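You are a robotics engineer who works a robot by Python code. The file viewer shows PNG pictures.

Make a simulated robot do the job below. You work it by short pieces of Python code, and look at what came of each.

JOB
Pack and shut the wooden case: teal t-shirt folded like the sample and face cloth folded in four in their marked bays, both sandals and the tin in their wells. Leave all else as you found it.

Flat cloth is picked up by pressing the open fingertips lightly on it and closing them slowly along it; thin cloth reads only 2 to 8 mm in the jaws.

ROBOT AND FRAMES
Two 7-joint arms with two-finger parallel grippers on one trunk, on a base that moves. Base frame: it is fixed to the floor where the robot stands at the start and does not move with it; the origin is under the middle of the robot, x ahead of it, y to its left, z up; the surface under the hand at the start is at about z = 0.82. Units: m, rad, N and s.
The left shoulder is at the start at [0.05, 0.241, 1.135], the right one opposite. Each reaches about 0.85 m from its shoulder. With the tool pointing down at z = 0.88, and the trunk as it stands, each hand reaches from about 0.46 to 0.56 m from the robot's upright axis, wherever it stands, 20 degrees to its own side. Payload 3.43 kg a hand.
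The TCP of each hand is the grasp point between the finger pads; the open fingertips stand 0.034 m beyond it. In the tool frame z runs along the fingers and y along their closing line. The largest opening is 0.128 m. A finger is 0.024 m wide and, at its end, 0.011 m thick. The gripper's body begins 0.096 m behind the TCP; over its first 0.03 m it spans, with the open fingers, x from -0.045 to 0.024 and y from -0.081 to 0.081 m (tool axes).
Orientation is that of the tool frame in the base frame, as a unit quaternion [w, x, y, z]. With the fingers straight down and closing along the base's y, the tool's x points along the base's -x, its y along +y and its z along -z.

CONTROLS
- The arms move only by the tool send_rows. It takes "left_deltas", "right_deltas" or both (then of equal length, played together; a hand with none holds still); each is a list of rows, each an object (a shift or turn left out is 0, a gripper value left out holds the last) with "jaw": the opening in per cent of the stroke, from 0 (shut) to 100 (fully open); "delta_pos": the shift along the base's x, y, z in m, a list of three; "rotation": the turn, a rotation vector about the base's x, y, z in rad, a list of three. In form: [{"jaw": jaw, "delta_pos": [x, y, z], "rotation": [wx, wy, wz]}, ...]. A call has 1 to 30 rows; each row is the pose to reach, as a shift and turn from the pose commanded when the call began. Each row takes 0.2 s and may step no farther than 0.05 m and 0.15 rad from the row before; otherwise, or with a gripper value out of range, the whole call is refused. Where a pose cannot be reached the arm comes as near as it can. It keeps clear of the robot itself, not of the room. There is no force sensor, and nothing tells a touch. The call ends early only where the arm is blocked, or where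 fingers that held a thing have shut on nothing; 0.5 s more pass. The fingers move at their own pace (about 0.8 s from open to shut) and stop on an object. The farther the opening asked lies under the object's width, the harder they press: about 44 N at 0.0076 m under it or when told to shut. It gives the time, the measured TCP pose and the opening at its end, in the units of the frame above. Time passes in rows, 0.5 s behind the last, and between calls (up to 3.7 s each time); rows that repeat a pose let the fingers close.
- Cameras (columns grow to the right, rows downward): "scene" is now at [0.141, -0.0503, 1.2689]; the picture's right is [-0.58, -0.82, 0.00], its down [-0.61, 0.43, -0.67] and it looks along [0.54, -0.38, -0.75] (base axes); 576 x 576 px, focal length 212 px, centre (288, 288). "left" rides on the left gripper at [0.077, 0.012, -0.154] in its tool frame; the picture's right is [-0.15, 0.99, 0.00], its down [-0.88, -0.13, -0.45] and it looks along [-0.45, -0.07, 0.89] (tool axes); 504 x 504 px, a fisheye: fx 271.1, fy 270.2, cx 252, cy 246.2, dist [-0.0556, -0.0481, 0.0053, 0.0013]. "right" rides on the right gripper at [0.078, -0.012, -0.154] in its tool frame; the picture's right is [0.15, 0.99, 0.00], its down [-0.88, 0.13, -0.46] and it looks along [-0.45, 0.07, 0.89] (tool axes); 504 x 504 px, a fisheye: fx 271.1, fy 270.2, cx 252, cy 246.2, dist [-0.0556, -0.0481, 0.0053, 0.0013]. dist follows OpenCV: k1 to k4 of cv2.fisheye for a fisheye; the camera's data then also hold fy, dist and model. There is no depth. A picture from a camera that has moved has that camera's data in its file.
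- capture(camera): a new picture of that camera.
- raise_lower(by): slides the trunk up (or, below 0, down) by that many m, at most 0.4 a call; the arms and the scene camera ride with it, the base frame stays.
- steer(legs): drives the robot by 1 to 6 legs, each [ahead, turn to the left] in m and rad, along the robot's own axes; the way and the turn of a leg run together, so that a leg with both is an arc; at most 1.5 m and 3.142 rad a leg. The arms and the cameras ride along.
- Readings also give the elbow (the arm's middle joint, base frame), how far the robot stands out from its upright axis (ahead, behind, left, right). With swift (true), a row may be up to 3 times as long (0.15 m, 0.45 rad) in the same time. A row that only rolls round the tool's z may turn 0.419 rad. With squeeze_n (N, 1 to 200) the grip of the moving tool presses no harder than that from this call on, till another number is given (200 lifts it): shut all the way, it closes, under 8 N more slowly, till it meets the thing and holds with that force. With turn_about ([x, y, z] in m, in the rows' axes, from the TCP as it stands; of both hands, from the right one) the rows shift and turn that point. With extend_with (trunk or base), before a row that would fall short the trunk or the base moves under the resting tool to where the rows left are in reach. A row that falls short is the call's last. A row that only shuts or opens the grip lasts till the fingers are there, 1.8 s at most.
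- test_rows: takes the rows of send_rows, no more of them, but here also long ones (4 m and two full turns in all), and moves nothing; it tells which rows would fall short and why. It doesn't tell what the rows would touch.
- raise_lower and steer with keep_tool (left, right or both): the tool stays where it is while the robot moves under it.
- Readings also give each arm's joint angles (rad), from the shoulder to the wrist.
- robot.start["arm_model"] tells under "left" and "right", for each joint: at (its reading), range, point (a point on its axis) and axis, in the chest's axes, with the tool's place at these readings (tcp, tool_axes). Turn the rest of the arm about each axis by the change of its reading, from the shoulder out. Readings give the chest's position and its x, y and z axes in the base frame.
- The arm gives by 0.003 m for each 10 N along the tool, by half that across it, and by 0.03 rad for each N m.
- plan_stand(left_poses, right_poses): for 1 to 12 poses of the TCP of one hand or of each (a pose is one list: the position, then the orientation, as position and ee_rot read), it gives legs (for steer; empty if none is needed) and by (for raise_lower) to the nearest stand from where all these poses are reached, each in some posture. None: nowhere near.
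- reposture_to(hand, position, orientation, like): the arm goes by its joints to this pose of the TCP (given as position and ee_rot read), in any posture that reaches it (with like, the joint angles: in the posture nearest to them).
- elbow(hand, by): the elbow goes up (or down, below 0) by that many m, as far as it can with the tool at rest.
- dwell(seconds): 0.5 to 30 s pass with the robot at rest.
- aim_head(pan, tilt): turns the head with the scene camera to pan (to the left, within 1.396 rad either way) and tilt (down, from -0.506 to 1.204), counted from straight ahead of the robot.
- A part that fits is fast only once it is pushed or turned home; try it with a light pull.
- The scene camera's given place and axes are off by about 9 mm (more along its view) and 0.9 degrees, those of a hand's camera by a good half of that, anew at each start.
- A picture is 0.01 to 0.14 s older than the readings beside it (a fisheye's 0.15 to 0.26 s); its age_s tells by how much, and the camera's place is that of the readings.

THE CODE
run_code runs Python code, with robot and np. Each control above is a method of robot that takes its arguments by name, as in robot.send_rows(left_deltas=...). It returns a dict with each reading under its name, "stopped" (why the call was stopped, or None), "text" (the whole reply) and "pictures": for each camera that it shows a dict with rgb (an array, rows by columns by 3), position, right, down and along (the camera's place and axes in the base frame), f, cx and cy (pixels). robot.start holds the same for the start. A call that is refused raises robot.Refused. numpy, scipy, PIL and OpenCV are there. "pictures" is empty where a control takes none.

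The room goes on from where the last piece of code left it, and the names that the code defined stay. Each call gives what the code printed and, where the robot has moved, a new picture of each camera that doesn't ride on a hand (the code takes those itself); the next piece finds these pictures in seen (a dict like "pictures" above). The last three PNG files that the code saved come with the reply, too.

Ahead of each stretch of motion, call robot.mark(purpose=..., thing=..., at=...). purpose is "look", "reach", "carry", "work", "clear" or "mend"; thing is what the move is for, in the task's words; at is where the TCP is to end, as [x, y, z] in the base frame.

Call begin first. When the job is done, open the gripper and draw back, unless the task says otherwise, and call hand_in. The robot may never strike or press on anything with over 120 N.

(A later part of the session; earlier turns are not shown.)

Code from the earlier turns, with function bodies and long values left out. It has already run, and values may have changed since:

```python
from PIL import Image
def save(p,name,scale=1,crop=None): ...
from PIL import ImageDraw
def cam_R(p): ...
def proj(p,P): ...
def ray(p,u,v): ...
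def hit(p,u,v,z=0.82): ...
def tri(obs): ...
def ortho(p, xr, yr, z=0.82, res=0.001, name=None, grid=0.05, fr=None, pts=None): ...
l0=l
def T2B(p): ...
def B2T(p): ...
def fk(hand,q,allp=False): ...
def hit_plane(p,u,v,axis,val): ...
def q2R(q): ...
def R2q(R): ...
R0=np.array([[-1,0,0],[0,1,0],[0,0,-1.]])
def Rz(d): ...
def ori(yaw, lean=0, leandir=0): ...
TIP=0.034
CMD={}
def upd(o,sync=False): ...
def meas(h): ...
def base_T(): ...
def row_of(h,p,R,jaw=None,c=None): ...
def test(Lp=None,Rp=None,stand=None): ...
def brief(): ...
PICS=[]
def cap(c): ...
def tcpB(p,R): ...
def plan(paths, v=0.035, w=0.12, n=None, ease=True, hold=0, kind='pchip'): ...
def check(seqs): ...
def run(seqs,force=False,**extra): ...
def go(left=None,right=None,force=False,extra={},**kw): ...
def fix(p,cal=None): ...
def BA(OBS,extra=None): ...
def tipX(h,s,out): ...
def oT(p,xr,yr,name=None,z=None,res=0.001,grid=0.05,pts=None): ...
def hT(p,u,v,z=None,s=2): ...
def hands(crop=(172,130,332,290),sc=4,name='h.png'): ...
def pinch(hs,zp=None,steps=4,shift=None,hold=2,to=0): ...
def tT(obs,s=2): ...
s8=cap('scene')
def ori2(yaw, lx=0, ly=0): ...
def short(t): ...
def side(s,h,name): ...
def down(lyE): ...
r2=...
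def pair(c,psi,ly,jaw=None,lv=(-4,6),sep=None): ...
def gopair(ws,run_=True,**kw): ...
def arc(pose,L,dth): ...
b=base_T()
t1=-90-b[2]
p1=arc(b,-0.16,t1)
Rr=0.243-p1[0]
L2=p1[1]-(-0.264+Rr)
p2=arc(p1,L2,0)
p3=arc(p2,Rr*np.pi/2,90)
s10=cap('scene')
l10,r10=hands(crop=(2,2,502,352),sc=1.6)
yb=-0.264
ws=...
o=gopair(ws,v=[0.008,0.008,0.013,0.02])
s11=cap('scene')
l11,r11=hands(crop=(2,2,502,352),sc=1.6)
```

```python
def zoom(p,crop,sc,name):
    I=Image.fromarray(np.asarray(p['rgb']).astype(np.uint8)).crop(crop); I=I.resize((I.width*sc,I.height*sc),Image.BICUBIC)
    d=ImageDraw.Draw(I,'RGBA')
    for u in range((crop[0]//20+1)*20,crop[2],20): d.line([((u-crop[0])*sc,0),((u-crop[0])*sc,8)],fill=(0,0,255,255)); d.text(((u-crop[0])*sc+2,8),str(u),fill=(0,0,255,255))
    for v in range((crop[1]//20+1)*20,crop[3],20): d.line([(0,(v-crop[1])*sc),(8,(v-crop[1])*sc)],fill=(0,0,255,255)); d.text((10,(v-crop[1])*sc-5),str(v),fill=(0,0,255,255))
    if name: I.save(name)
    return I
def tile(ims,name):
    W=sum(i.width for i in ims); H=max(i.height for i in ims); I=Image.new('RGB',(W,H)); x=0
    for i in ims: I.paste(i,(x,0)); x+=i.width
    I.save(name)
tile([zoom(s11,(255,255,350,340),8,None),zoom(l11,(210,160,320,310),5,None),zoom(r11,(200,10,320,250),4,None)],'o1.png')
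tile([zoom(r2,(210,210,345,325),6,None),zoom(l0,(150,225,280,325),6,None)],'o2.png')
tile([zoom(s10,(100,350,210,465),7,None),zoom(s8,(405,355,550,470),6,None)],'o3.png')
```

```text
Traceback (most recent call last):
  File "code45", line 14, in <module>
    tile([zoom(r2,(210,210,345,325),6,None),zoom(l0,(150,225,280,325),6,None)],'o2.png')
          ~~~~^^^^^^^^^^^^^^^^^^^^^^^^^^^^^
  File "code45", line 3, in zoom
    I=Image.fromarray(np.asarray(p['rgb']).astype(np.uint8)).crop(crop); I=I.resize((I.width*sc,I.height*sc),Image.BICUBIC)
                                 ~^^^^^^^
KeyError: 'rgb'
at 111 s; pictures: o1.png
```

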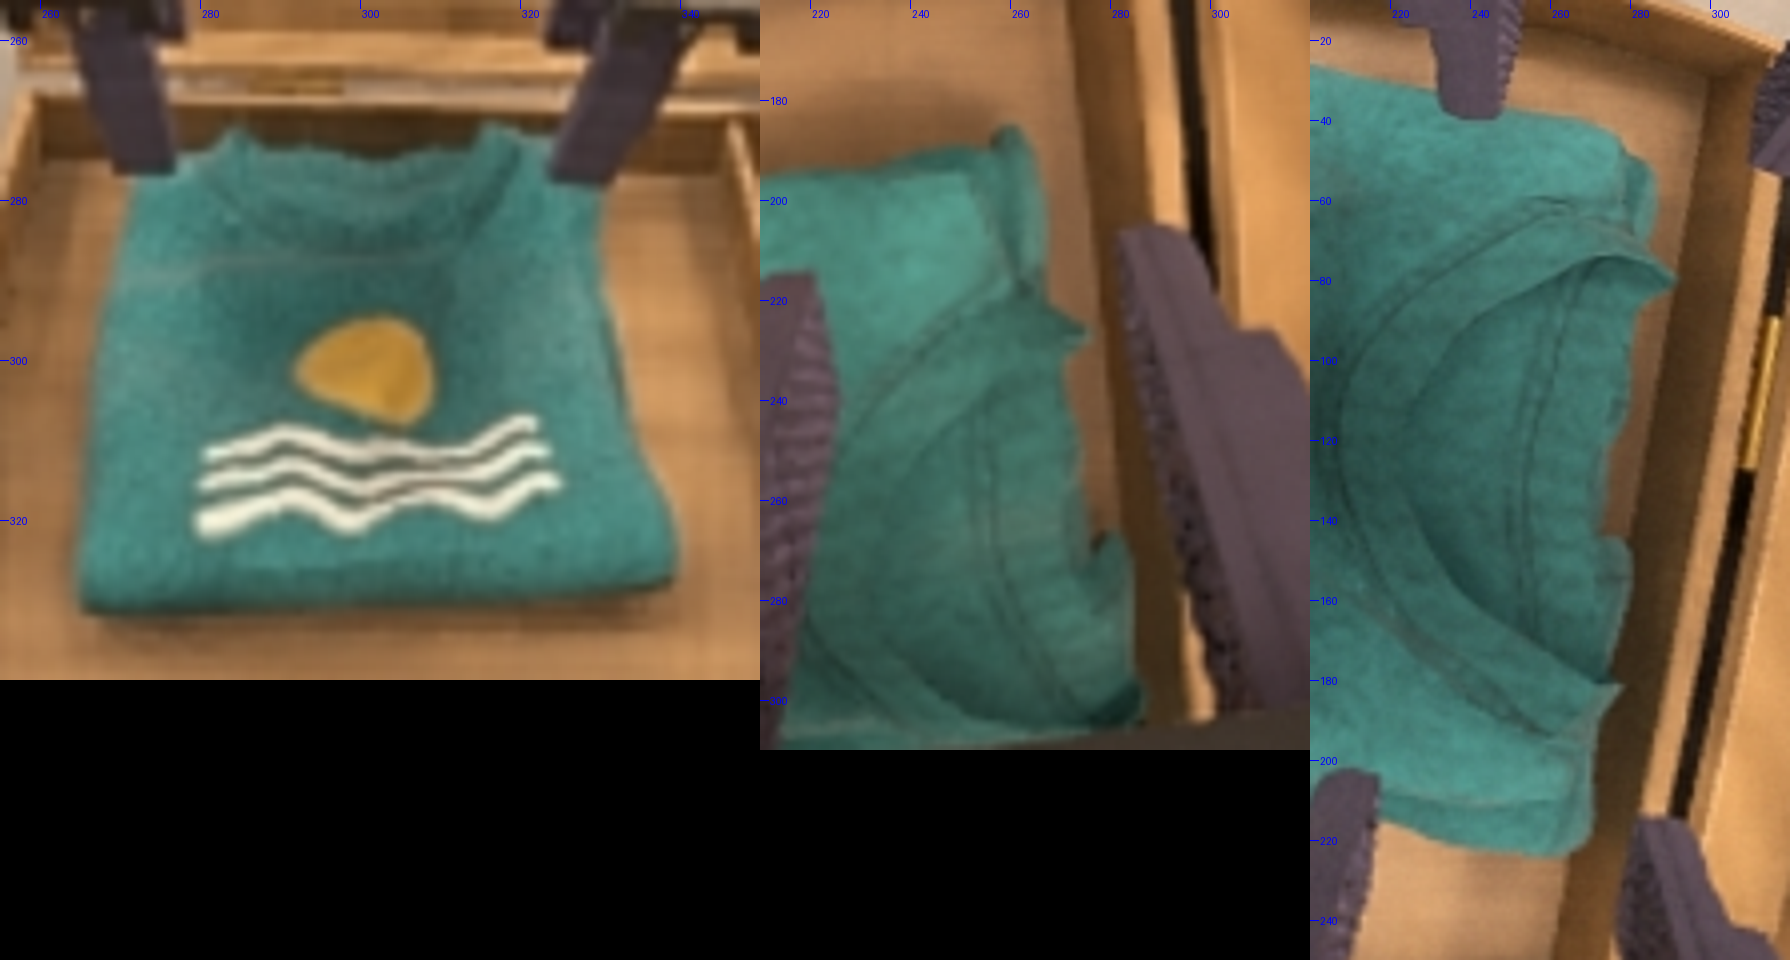

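```python
r2=PICS[2]
print('neck L',tT([(s11,284.5,270.5),(l11,275.5,226.5),(r11,291.5,80)],s=1))
print('neck R',tT([(s11,316,270),(r11,278,181)],s=1))
print('sun',tT([(s11,301,301),(r11,(1010-800)/1.6+2,181/1.6+2)],s=1))
print('wave L',tT([(s11,280,320),(l11,131/1.6+2,456/1.6+2),(r11,(908-800)/1.6+2,109/1.6+2)],s=1))
print('wave R',tT([(s11,324.5,315.5),(r11,(906-800)/1.6+2,298/1.6+2)],s=1))
tile([zoom(r2,(210,210,345,325),6,None),zoom(l0,(150,225,280,325),6,None)],'o2.png')
tile([zoom(s10,(100,350,210,465),7,None),zoom(s8,(405,355,550,470),6,None)],'o3.png')
rr=[p for p in PICS if p['cam']=='right']
for i,p in enumerate(PICS): 
    if p['cam']=='right': print(i,p['st']['clock'],np.round(B2T(p['position']),2),end='; ')
```

```text
neck L (array([ 0.9615, -0.2147,  0.8563]), [(0.3, -0.1), (0.8, -0.5), (-1.1, -0.8)])
neck R (array([ 0.9666, -0.3148,  0.8564]), [(-0.2, 0.0), (-0.1, 0.6)])
sun (array([ 0.8325, -0.2672,  0.849 ]), [(-0.0, -0.0), (-0.0, 0.1)])
wave L (array([ 0.7564, -0.2157,  0.8577]), [(0.5, -0.2), (-0.4, -1.3), (-0.5, -0.0)])
wave R (array([ 0.7781, -0.3277,  0.8533]), [(-0.0, 0.0), (-0.0, 0.1)])
2 11.2 [ 0.34 -0.04  1.19]; 5 15.5 [0.59 0.26 1.08]; 7 17.5 [0.61 0.25 1.01]; 9 20.4 [0.61 0.25 1.01]; 11 22.8 [0.47 0.26 1.02]; 14 26.5 [0.66 0.26 1.01]; 17 28.5 [0.66 0.26 1.01]; 20 31.4 [0.65 0.26 1.09]; 23 33.2 [0.8  0.26 1.09]; 26 36.4 [0.77 0.26 1.01]; 29 40.1 [0.59 0.26 1.01]; 32 42.8 [0.64 0.25 1.11]; 35 49.0 [0.6  0.63 1.08]; 38 49.0 [0.6  0.63 1.08]; 40 50.4 [0.62 0.64 1.02]; 42 52.5 [0.62 0.63 1.02]; 45 55.6 [0.61 0.41 1.2 ]; 48 66.5 [0.6  0.17 1.05]; 51 72.2 [0.6  0.15 1.07]; 54 73.9 [0.62 0.18 1.02]; 56 81.9 [0.62 0.19 1.02]; 58 85.6 [0.61 0.22 1.09]; 62 89.6 [0.54 0.21 1.29]; 65 100.6 [ 0.63 -0.26  1.29]; 68 105.6 [ 0.84 -0.27  1.04]; 71 110.9 [ 0.85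 -0.28  1.08];
at 111 s; pictures: o2.png, o3.png
```

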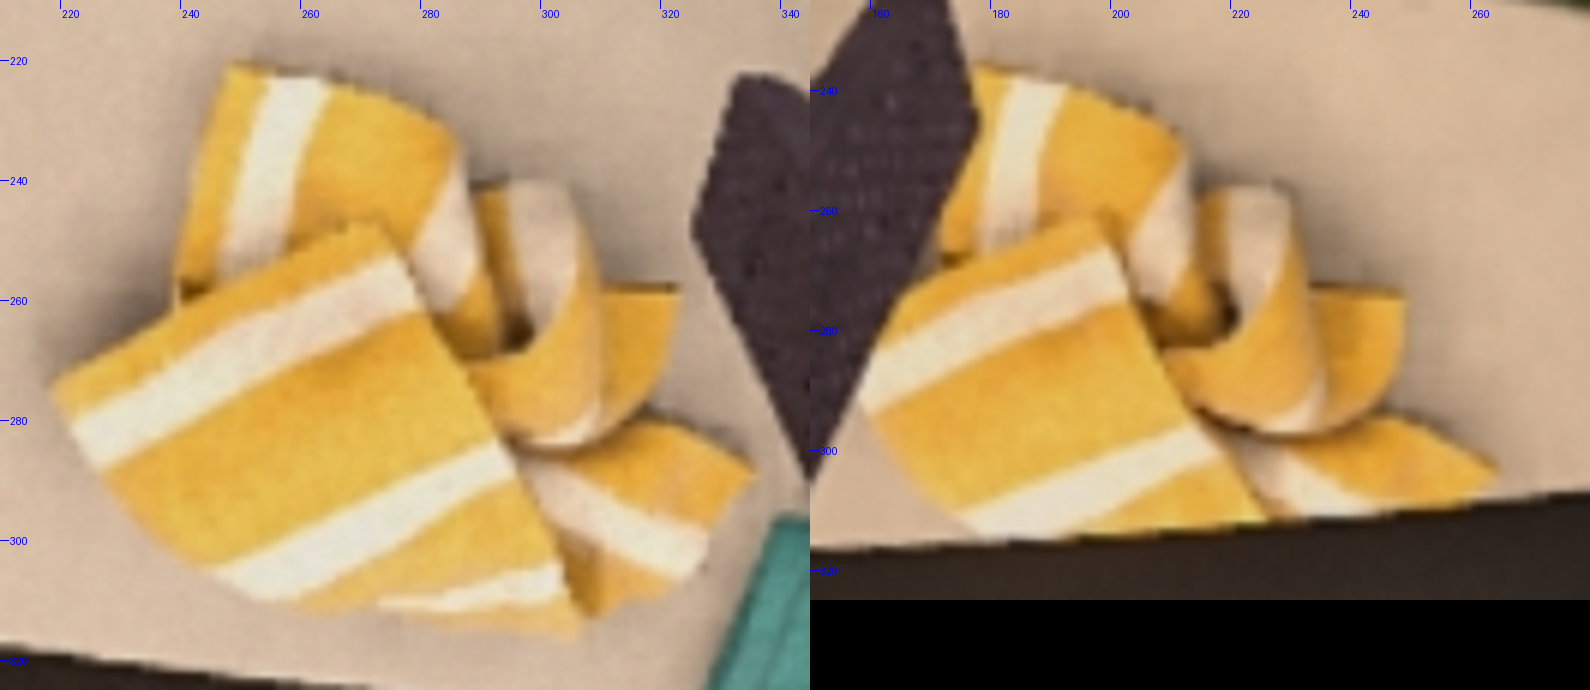

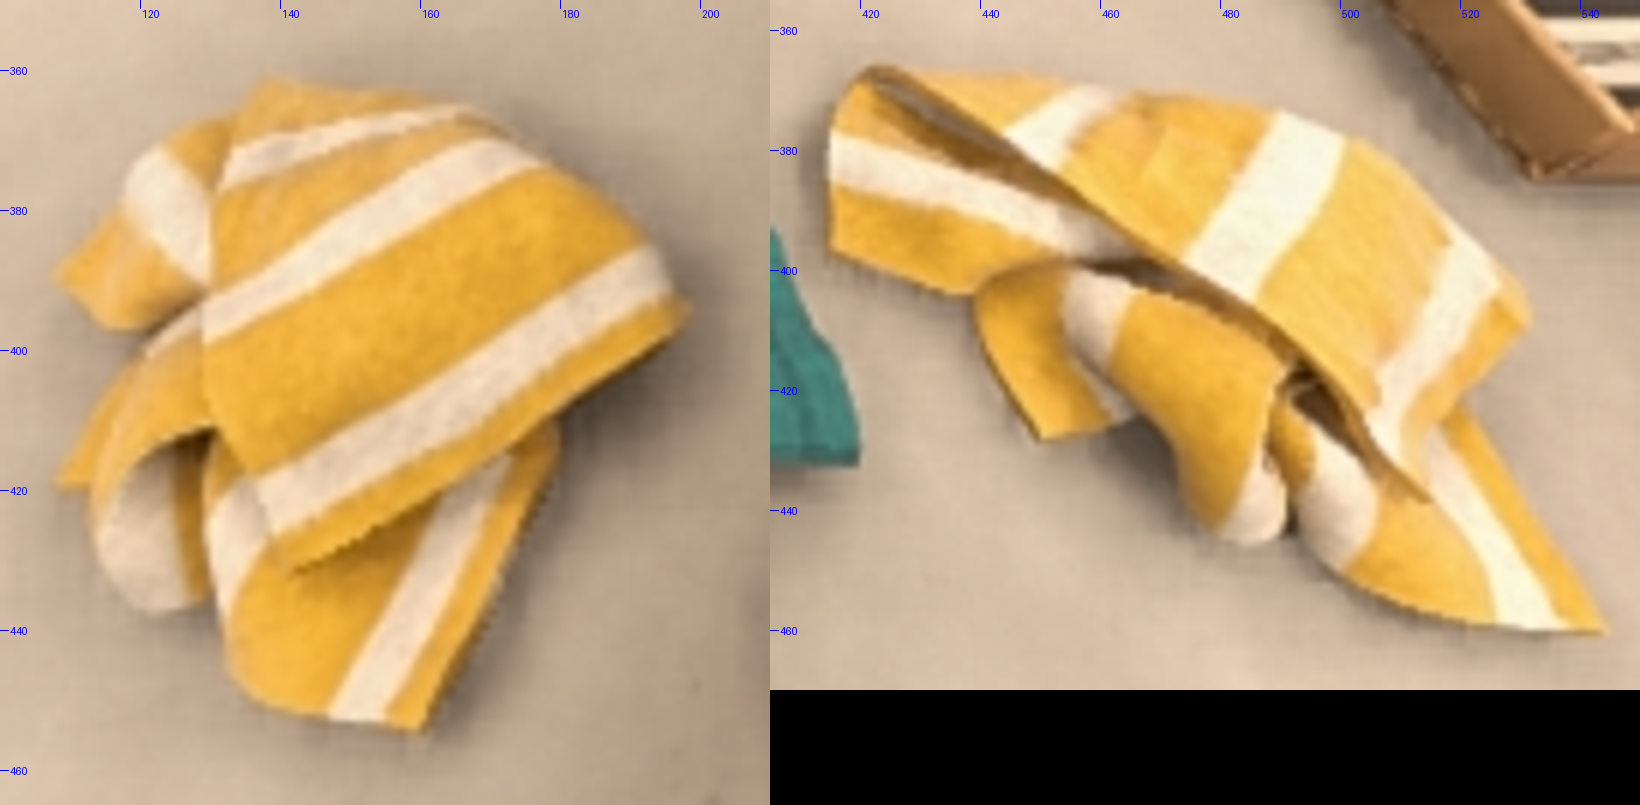

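```python
robot.mark(purpose="clear", thing="teal t-shirt", at=tcpB((0.68,-0.09,0.99),R0))
o=go(left=[((0.86,-0.16,0.95),ori(245,12,0),30),((0.68,-0.07,0.99),ori(180),24)],
     right=[((0.86,-0.36,0.95),ori(-90,12,0),30),((0.68,-0.45,0.99),ori(-90),25)])
s12=cap('scene'); save(s12,'s0.png',2)
b=base_T(); t1=-90-b[2]; p1=arc(b,-0.19,t1); Rr=0.15-p1[0]; L2=p1[1]-(0.08+Rr)
p2=arc(p1,L2,0); p3=arc(p2,Rr*np.pi/2,90); print(p1,p2,p3)
robot.mark(purpose="reach", thing="face cloth", at=tcpB((0.58,0.25,0.99),R0))
o=robot.steer(legs=[[-0.19,float(np.radians(t1))],[float(L2),0],[float(Rr*np.pi/2),float(np.pi/2)]]); upd(o,True); brief()
s13=cap('scene'); l13,r13=hands(crop=(2,2,502,352),sc=1.6)
oT(s13,(0.44,0.70),(-0.12,0.2),'o1.png',res=0.0003,z=0.824,grid=0.02)
```

```text
(np.float64(0.1287026628201387), np.float64(-0.14164181247137553), np.float64(-89.99999999999999)) (np.float64(0.12870266282013865), np.float64(0.10129733717986128), np.float64(-89.99999999999999)) (np.float64(0.14999999999999994), np.float64(0.07999999999999999), np.float64(1.2722218725854067e-14))
t 124.0 base [0.149 0.081 0.046] chest z 1.1354 out [0.54, 0.28, 0.49, 0.52] stopped None
left tip [0.586  0.2557 0.9899] err [0. 0. 0.] dir [-0.  0. -1.] w 0.0329 q [2.03, 0.696, -1.759, 1.796, -1.208, 1.607, 1.03] elb [0.43 0.51 1.24]
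right tip [ 0.5703 -0.124   0.9901] err [0. 0. 0.] dir [-0.  0. -1.] w 0.0334 q [1.848, 0.834, -1.51, 1.883, -1.306, 1.765, -0.445] elb [ 0.42 -0.37  1.2 ]
at 124 s; pictures: scene, s0.png, h.png, o1.png
```

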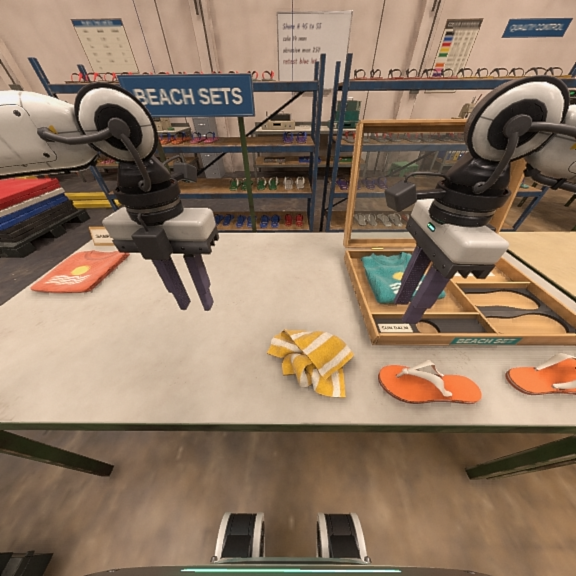

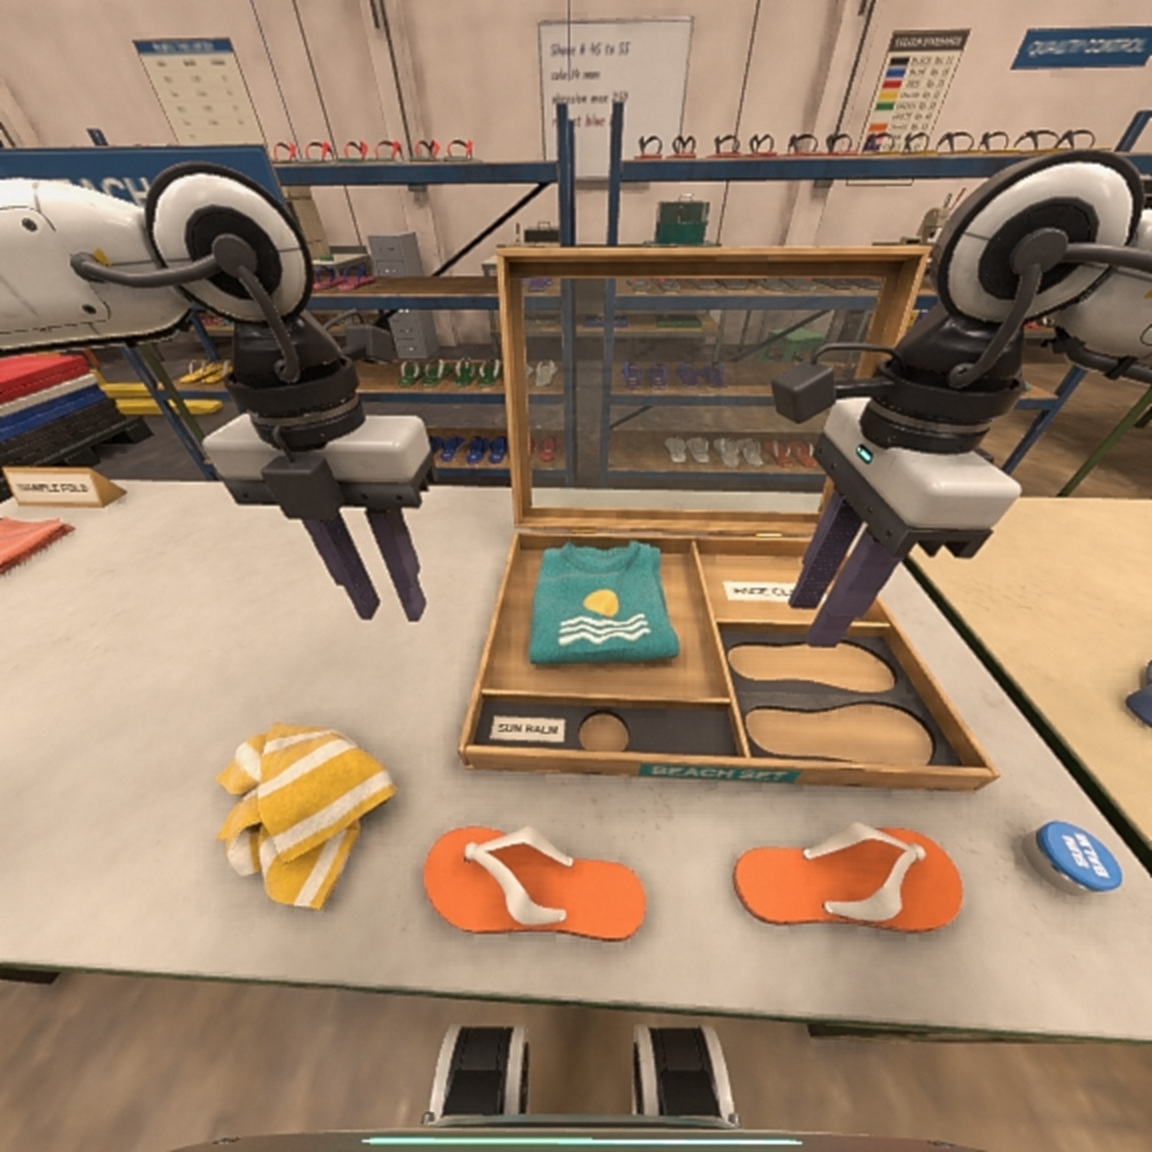

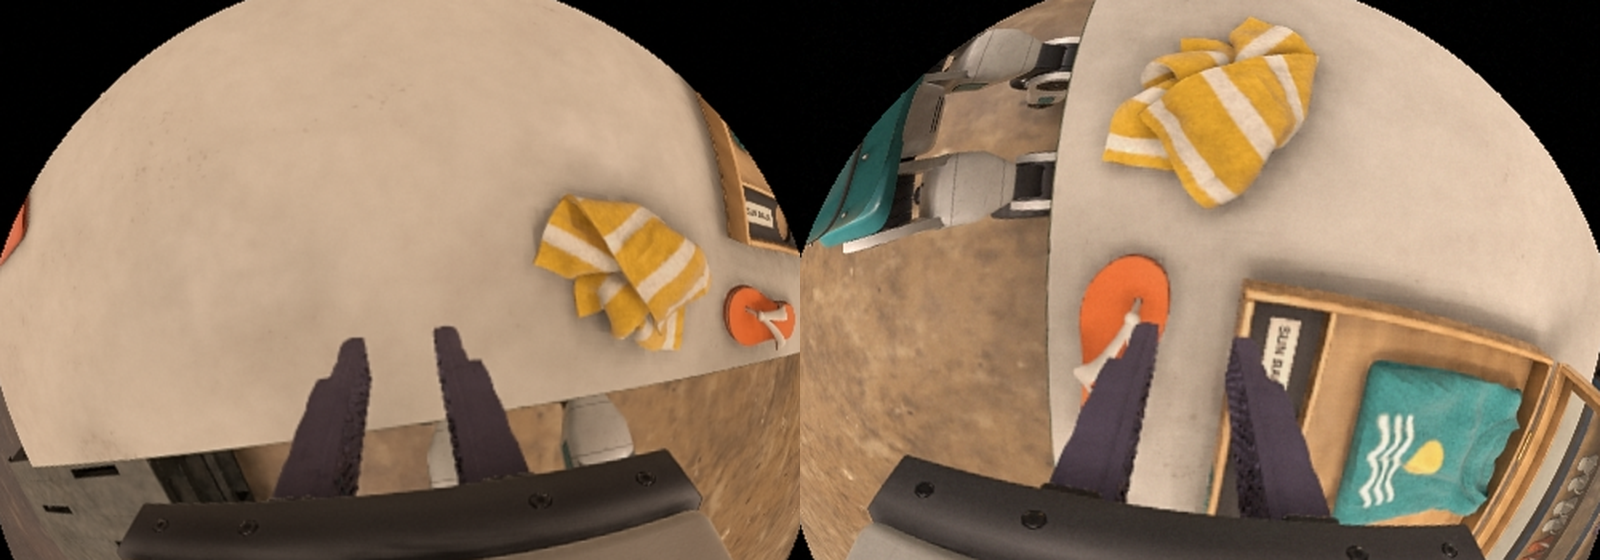

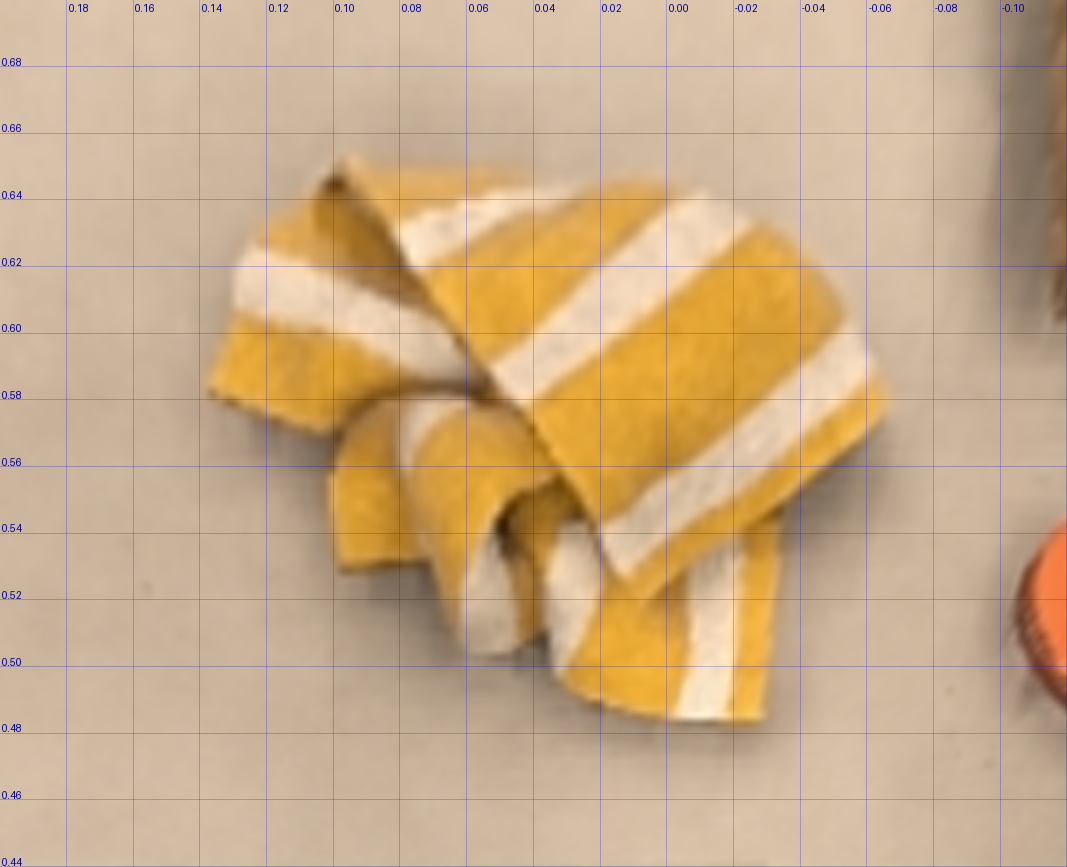

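```python
robot.mark(purpose="reach", thing="face cloth", at=tcpB((0.542,0.096,0.885),R0))
o=go(left=[((0.55,0.13,0.92),ori(110),23),((0.542,0.097,0.885),ori(90),23)],
     right=[((0.52,-0.13,0.95),ori(-90),25),((0.505,-0.13,0.92),ori(-90),25)])
brief(); l14,r14=hands(crop=(102,60,402,310),sc=3)
oT(l14,(0.46,0.68),(-0.06,0.17),'o1.png',res=0.00025,z=0.824,grid=0.02)
```

```text
t 127.4 base [0.149 0.081 0.046] chest z 1.1344 out [0.46, 0.28, 0.36, 0.55] stopped None
left tip [0.5422 0.0969 0.8845] err [ 0.2 -0.1 -0.5] dir [-0. -0. -1.] w 0.0298 q [1.756, 0.284, -1.707, 1.799, -1.415, 1.45, -0.08] elb [0.5  0.39 1.19]
right tip [ 0.5048 -0.13    0.92  ] err [-0.2 -0.   0. ] dir [ 0.  0. -1.] w 0.0334 q [1.731, 0.988, -1.546, 2.213, -1.408, 1.644, -0.332] elb [ 0.39 -0.41  1.16]
at 127 s; pictures: scene, h.png, o1.png
```

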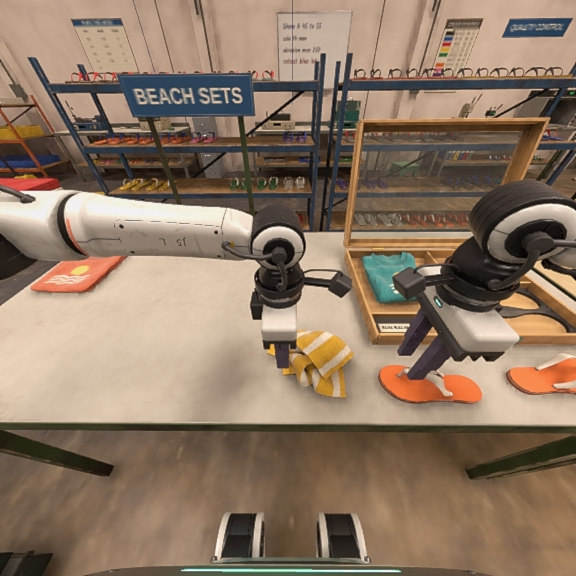

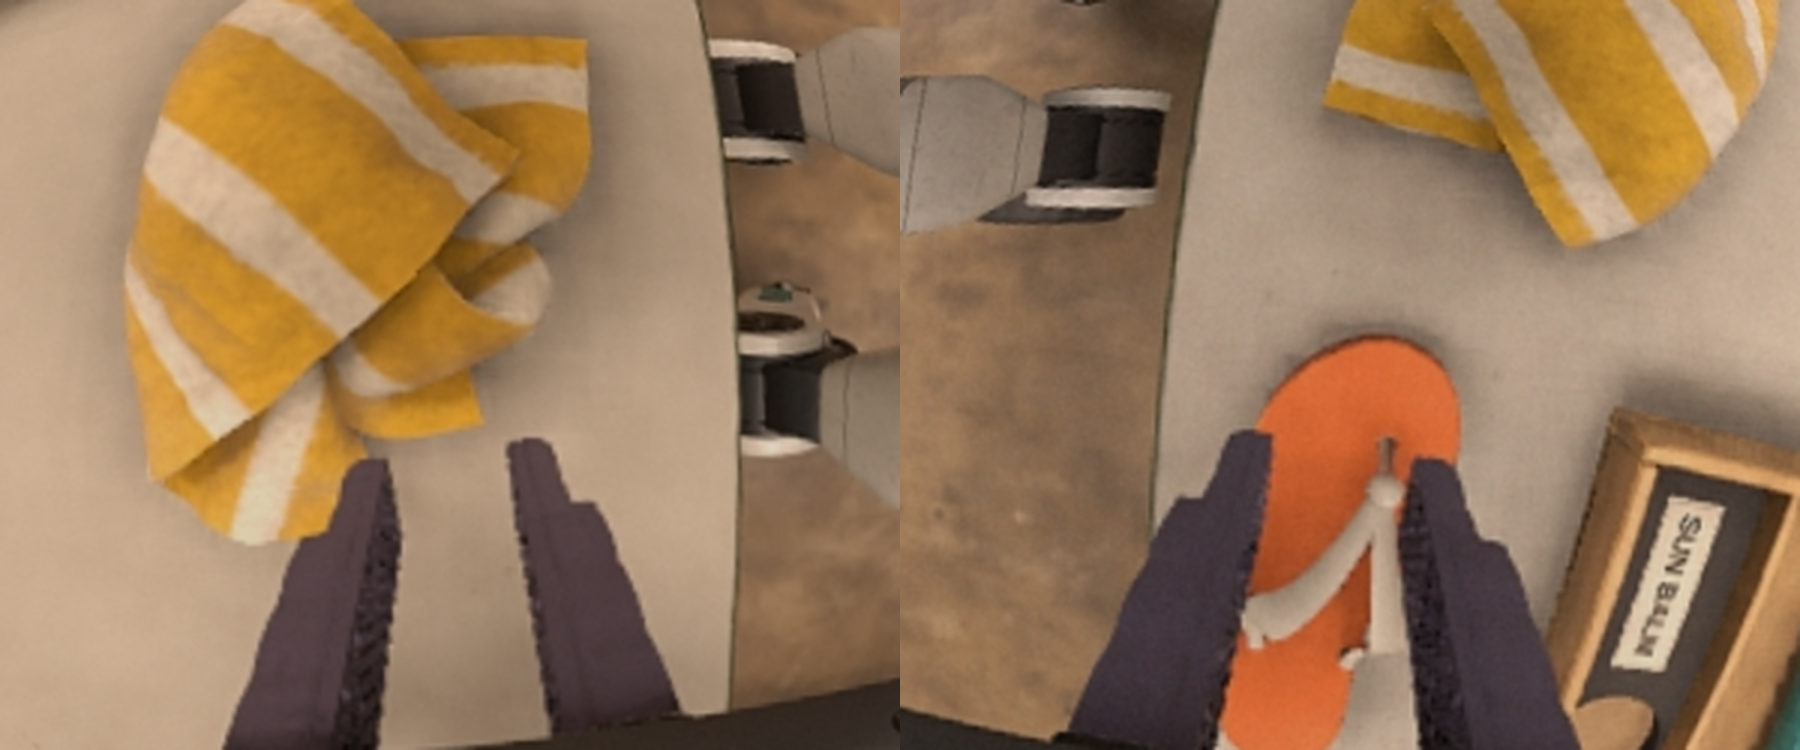

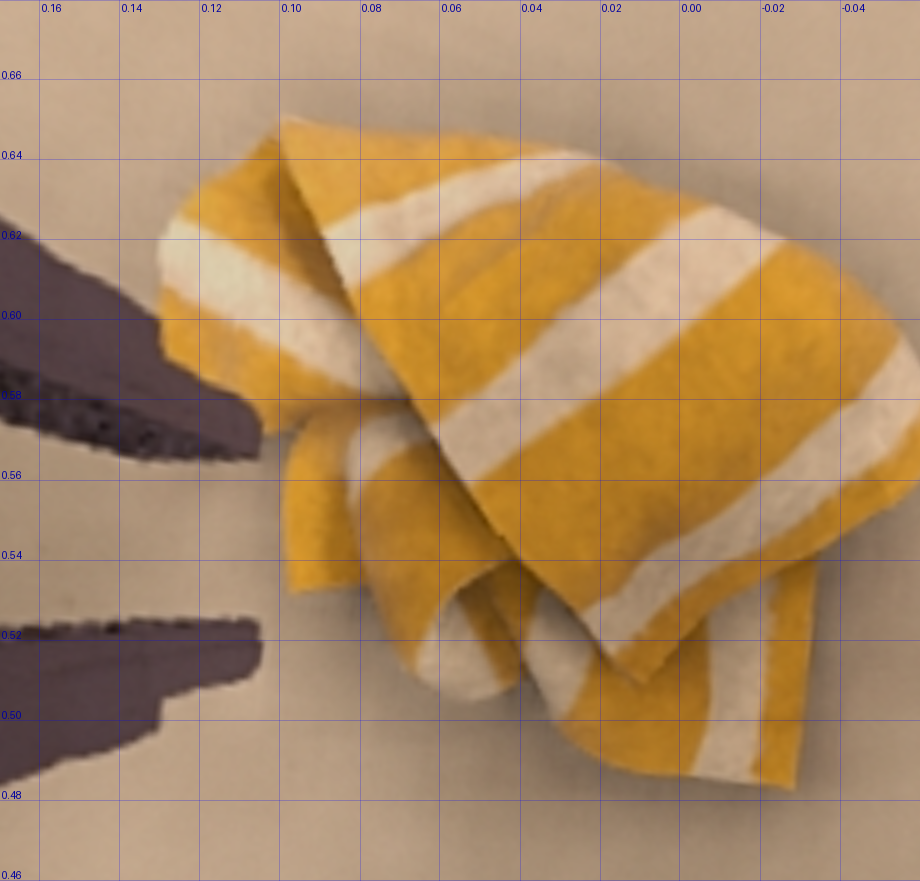

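```python
robot.mark(purpose="reach", thing="face cloth", at=tcpB((0.5445,0.0925,0.819),R0))
o=go(left=[((0.544,0.0945,0.845),ori(90),23),((0.5445,0.0925,0.819),ori(90),23)],v=[0.02,0.011])
brief(); la=cap('left')
o=pinch(['left'],steps=5,hold=1,shift={'left':(0.004,0,0)})
brief(); lb=cap('left')
tile([zoom(la,(160,90,330,270),5,None),zoom(lb,(160,90,330,270),5,None)],'h.png')
```

```text
t 128.7 base [0.149 0.081 0.046] chest z 1.1347 out [0.46, 0.28, 0.36, 0.55] stopped None
left tip [0.5451 0.0925 0.823 ] err [ 0.6 -0.   4. ] dir [ 0. -0. -1.] w 0.0297 q [1.649, 0.257, -1.789, 1.772, -1.538, 1.36, -0.066] elb [0.5  0.38 1.15]
right tip [ 0.5045 -0.13    0.9206] err [-0.5  0.   0.6] dir [ 0.  0. -1.] w 0.0334 q [1.731, 0.988, -1.546, 2.213, -1.408, 1.644, -0.332] elb [ 0.39 -0.41  1.16]
t 135.9 base [0.149 0.081 0.046] chest z 1.1344 out [0.46, 0.28, 0.36, 0.55] stopped None
left tip [0.5488 0.0917 0.823 ] err [ 0.3 -0.8  4. ] dir [ 0.01 -0.01 -1.  ] w 0.0061 q [1.648, 0.257, -1.787, 1.763, -1.539, 1.356, -0.077] elb [0.5  0.38 1.15]
right tip [ 0.5045 -0.1301  0.9204] err [-0.5 -0.1  0.4] dir [ 0.  0. -1.] w 0.0334 q [1.731, 0.988, -1.546, 2.213, -1.407, 1.644, -0.332] elb [ 0.39 -0.41  1.16]
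at 136 s; pictures: scene, h.png
```

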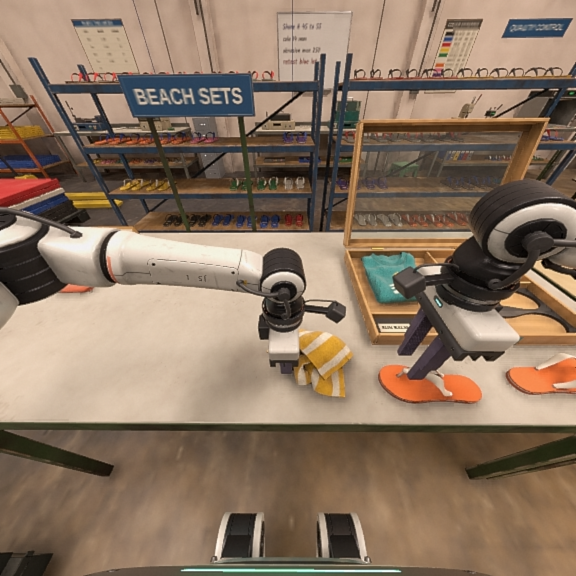

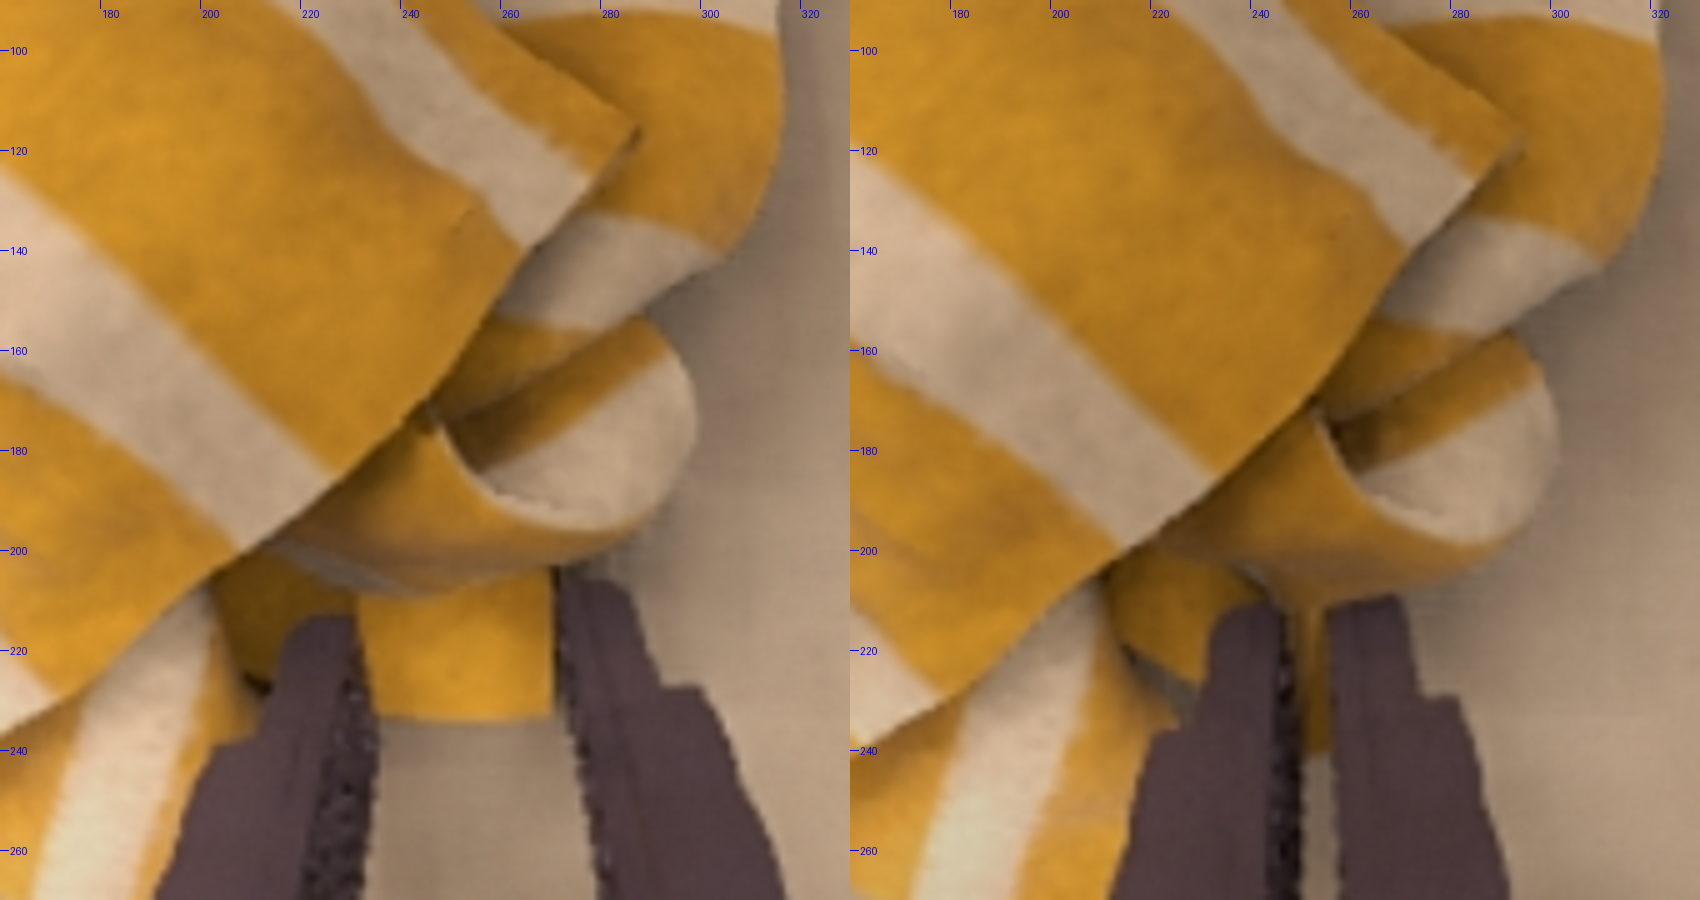

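```python
robot.mark(purpose="work", thing="face cloth", at=tcpB((0.505,0.185,0.85),R0))
o=go(left=[((0.535,0.11,0.84),ori(90)),((0.505,0.185,0.85),ori(90))],
     right=[((0.503,-0.10,0.91),ori(-90),25),((0.50,-0.02,0.885),ori(-90),25)],v=[0.015,0.022])
brief(); l15,r15=hands(crop=(102,10,402,290),sc=3); s15=cap('scene')
oT(r15,(0.44,0.68),(-0.08,0.2),'o1.png',res=0.0003,z=0.824,grid=0.02)
```

```text
t 138.0 base [0.149 0.081 0.046] chest z 1.1344 out [0.42, 0.28, 0.46, 0.46] stopped None
left tip [0.5047 0.1848 0.8501] err [-0.3 -0.2  0.1] dir [-0.  0. -1.] w 0.0057 q [1.742, 0.578, -1.803, 2.11, -1.515, 1.382, -0.059] elb [0.47 0.48 1.18]
right tip [ 0.4999 -0.0201  0.885 ] err [-0.1 -0.1  0. ] dir [ 0. -0. -1.] w 0.0334 q [1.674, 0.607, -1.606, 2.135, -1.489, 1.546, -0.038] elb [ 0.47 -0.32  1.16]
at 138 s; pictures: scene, h.png, o1.png
```

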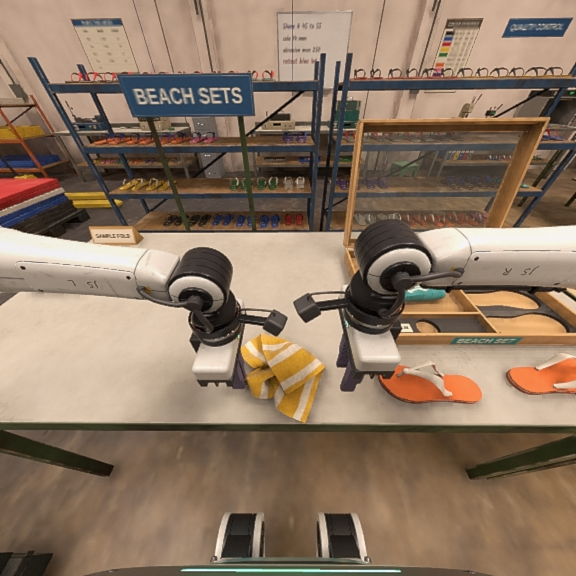

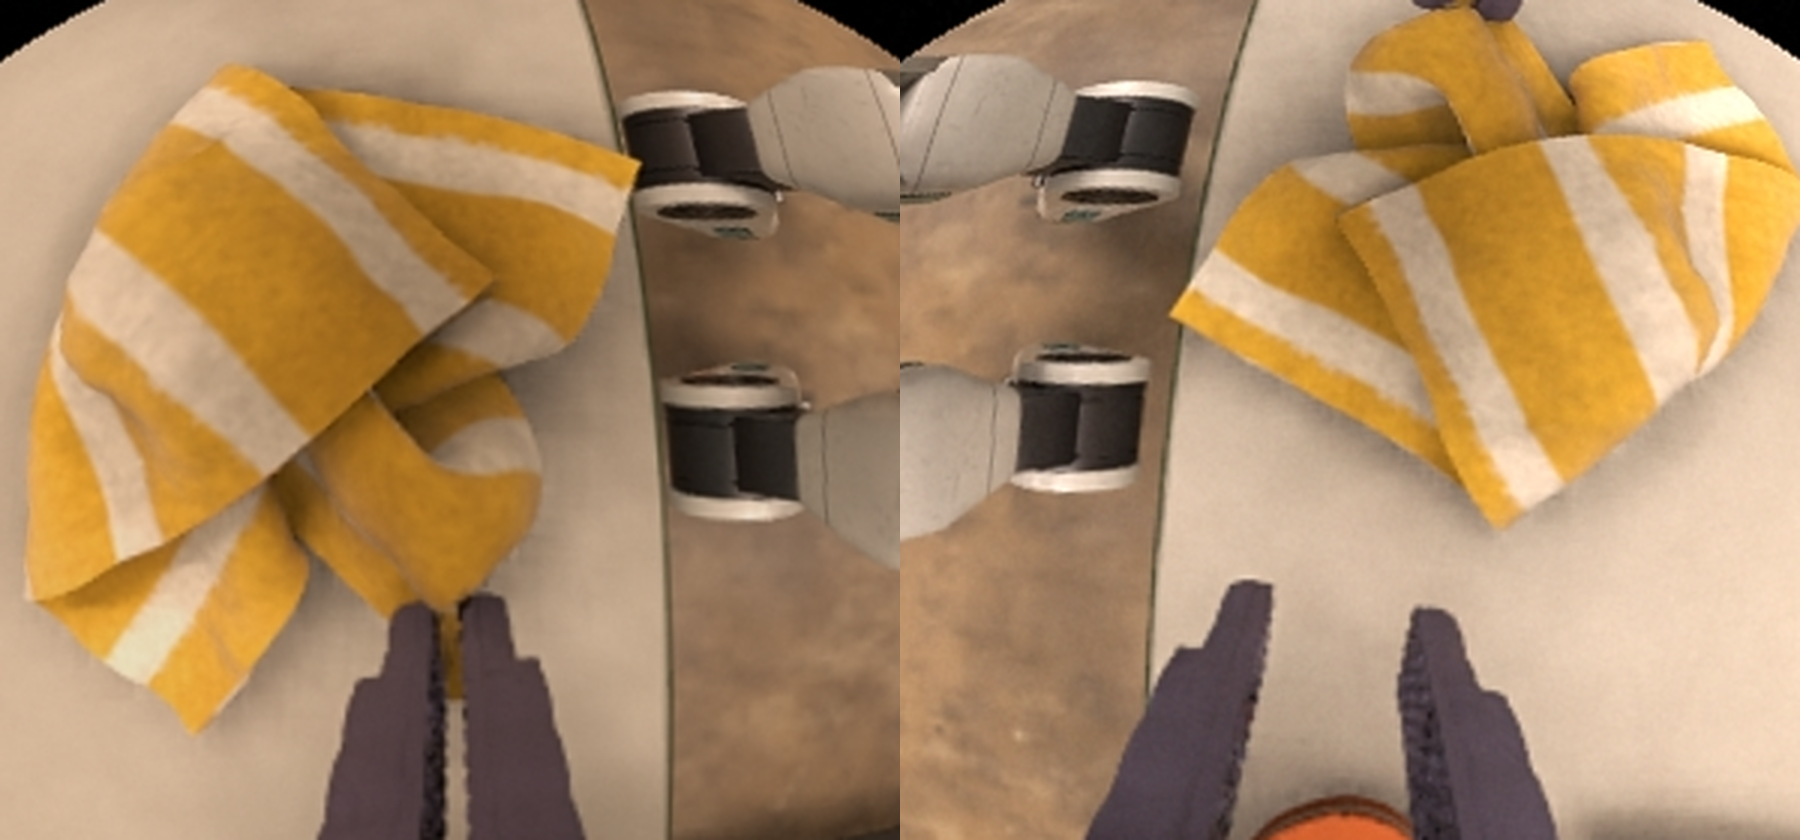

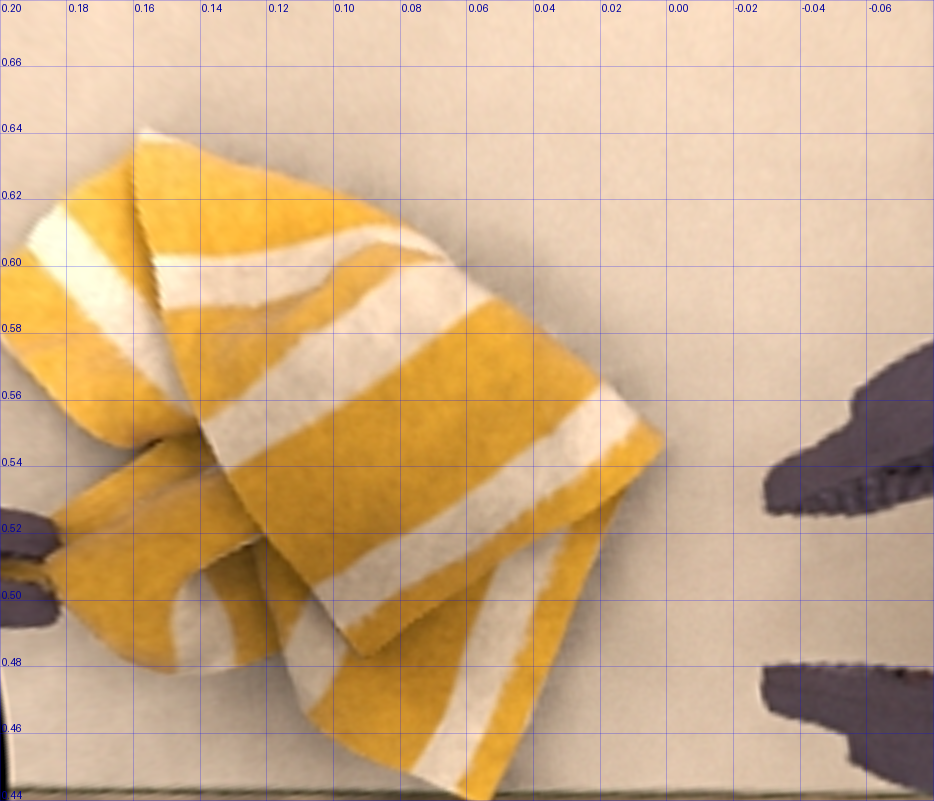

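```python
for yl,ln,ld in[(90,25,-90),(115,20,-100),(115,28,-100),(125,25,-110),(110,35,-100)]:
  for yr in(-105,-90):
    r=test([((0.507,0.188,0.86),ori(yl,ln,ld)),((0.507,0.188,0.86),ori(yl,ln,ld)),((0.507,0.188,0.86),ori(yl,ln,ld))],
           [((0.48,0.0,0.885),ori(yr)),((0.457,0.06,0.865),ori(yr)),((0.457,0.06,0.819),ori(yr))])
    print(yl,ln,ld,yr,short(r['text'])[:150])
```

```text
90 25 -90 -105 OK
90 25 -90 -90 OK
115 20 -100 -105 OK
115 20 -100 -90 OK
115 28 -100 -105 OK
115 28 -100 -90 OK
125 25 -110 -105 OK
125 25 -110 -90 OK
110 35 -100 -105 OK
110 35 -100 -90 OK
at 138 s; pictures: scene
```

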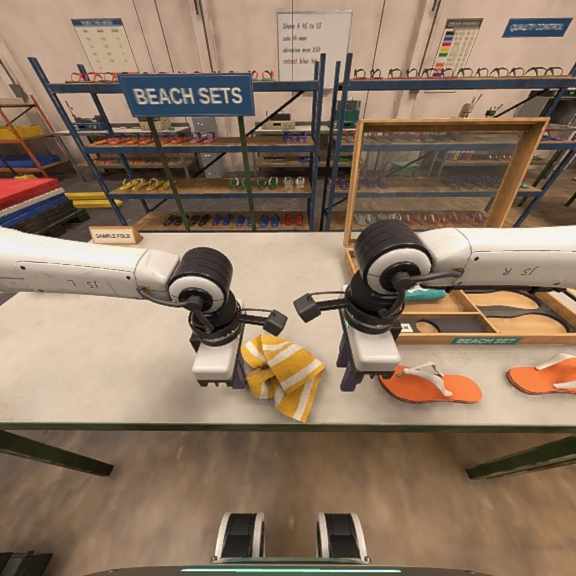

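```python
from scipy.spatial import cKDTree
def boxpts(x,y,z,d=0.008):
    g=[np.linspace(a,b,max(2,int((b-a)/d)+1)) for a,b in(x,y,z)]
    return np.stack(np.meshgrid(*g,indexing='ij'),-1).reshape(-1,3)
def gpts(h,jaw=30):
    w=jaw/100*0.064; s=1 if h=='left' else -1
    wr=boxpts((-0.042,0.042),(-0.042,0.042),(-0.275,-0.145)); wr=wr[np.hypot(wr[:,0],wr[:,1])<=0.043]
    P=np.vstack([boxpts((-0.012,0.012),(w,w+0.011),(-0.0,0.034)),boxpts((-0.012,0.012),(-w-0.011,-w),(-0.0,0.034)),boxpts((-0.012,0.012),(w,w+0.018),(-0.096,0.0)),boxpts((-0.012,0.012),(-w-0.018,-w),(-0.096,0.0)),
       boxpts((-0.03,0.026),(-0.081,0.081),(-0.15,-0.096)),boxpts((-0.047,-0.03),(-0.022,0.022),(-0.155,-0.10)),wr,
       boxpts((0.03,0.104),(0.012*s-0.02,0.012*s+0.02),(-0.19,-0.14))])
    return P-[0,0,TIP]
def gap(a,b):
    A_=np.array(a[0])+gpts('left')@a[1].T; B_=np.array(b[0])+gpts('right')@b[1].T
    return cKDTree(A_).query(B_)[0].min()
def mingap(sq): 
    n=len(next(iter(sq.values())))
    return min(gap(sq['left'][i] if 'left' in sq else CMD['left'],sq['right'][i] if 'right' in sq else CMD['right']) for i in range(n))
print('now',gap(CMD['left'],CMD['right']))
for yl,ln,ld in[(90,25,-90),(115,20,-100),(115,28,-100),(125,25,-110),(110,35,-100),(115,28,-120)]:
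    print(yl,ln,ld,[round(min(gap(((0.507,0.188,0.86),ori(yl,ln,ld)),((0.457,0.06,z),ori(yr))) for z in(0.865,0.845,0.82)),3) for yr in(-105,-98,-90)])
```

```text
now 0.004558264777058969
90 25 -90 [np.float64(0.005), np.float64(0.006), np.float64(0.011)]
115 20 -100 [np.float64(0.01), np.float64(0.013), np.float64(0.015)]
115 28 -100 [np.float64(0.03), np.float64(0.033), np.float64(0.034)]
125 25 -110 [np.float64(0.017), np.float64(0.017), np.float64(0.019)]
110 35 -100 [np.float64(0.052), np.float64(0.055), np.float64(0.057)]
115 28 -120 [np.float64(0.029), np.float64(0.03), np.float64(0.031)]
at 138 s; pictures: none, as the robot has not moved
```

```python
robot.mark(purpose="reach", thing="face cloth", at=tcpB((0.459,0.058,0.868),R0))
sq=plan({'left':[((0.506,0.186,0.855),ori(100,18,-100)),((0.507,0.188,0.86),ori(110,35,-100))],
         'right':[((0.485,-0.005,0.885),ori(-95),25),((0.459,0.055,0.868),ori(-103),25)]})
print(mingap(sq)); o=run(sq)
brief(); l15,r15=hands(crop=(102,10,402,290),sc=3); s15=cap('scene')
oT(r15,(0.41,0.62),(-0.03,0.2),'o1.png',res=0.00025,z=0.824,grid=0.02)
```

```text
0.004923709204295207
t 140.1 base [0.149 0.081 0.046] chest z 1.1375 out [0.44, 0.28, 0.57, 0.38] stopped None
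left tip [0.5078 0.1883 0.86  ] err [ 0.8  0.3 -0. ] dir [-0.1  -0.57 -0.82] w 0.0056 q [1.491, 1.073, -1.674, 2.101, -1.234, 0.997, -0.349] elb [0.36 0.59 1.12]
right tip [0.4594 0.0553 0.8683] err [0.4 0.3 0.3] dir [-0. -0. -1.] w 0.0334 q [1.646, 0.339, -1.635, 2.11, -1.525, 1.499, 0.426] elb [ 0.5  -0.24  1.16]
at 140 s; pictures: scene, h.png, o1.png
```

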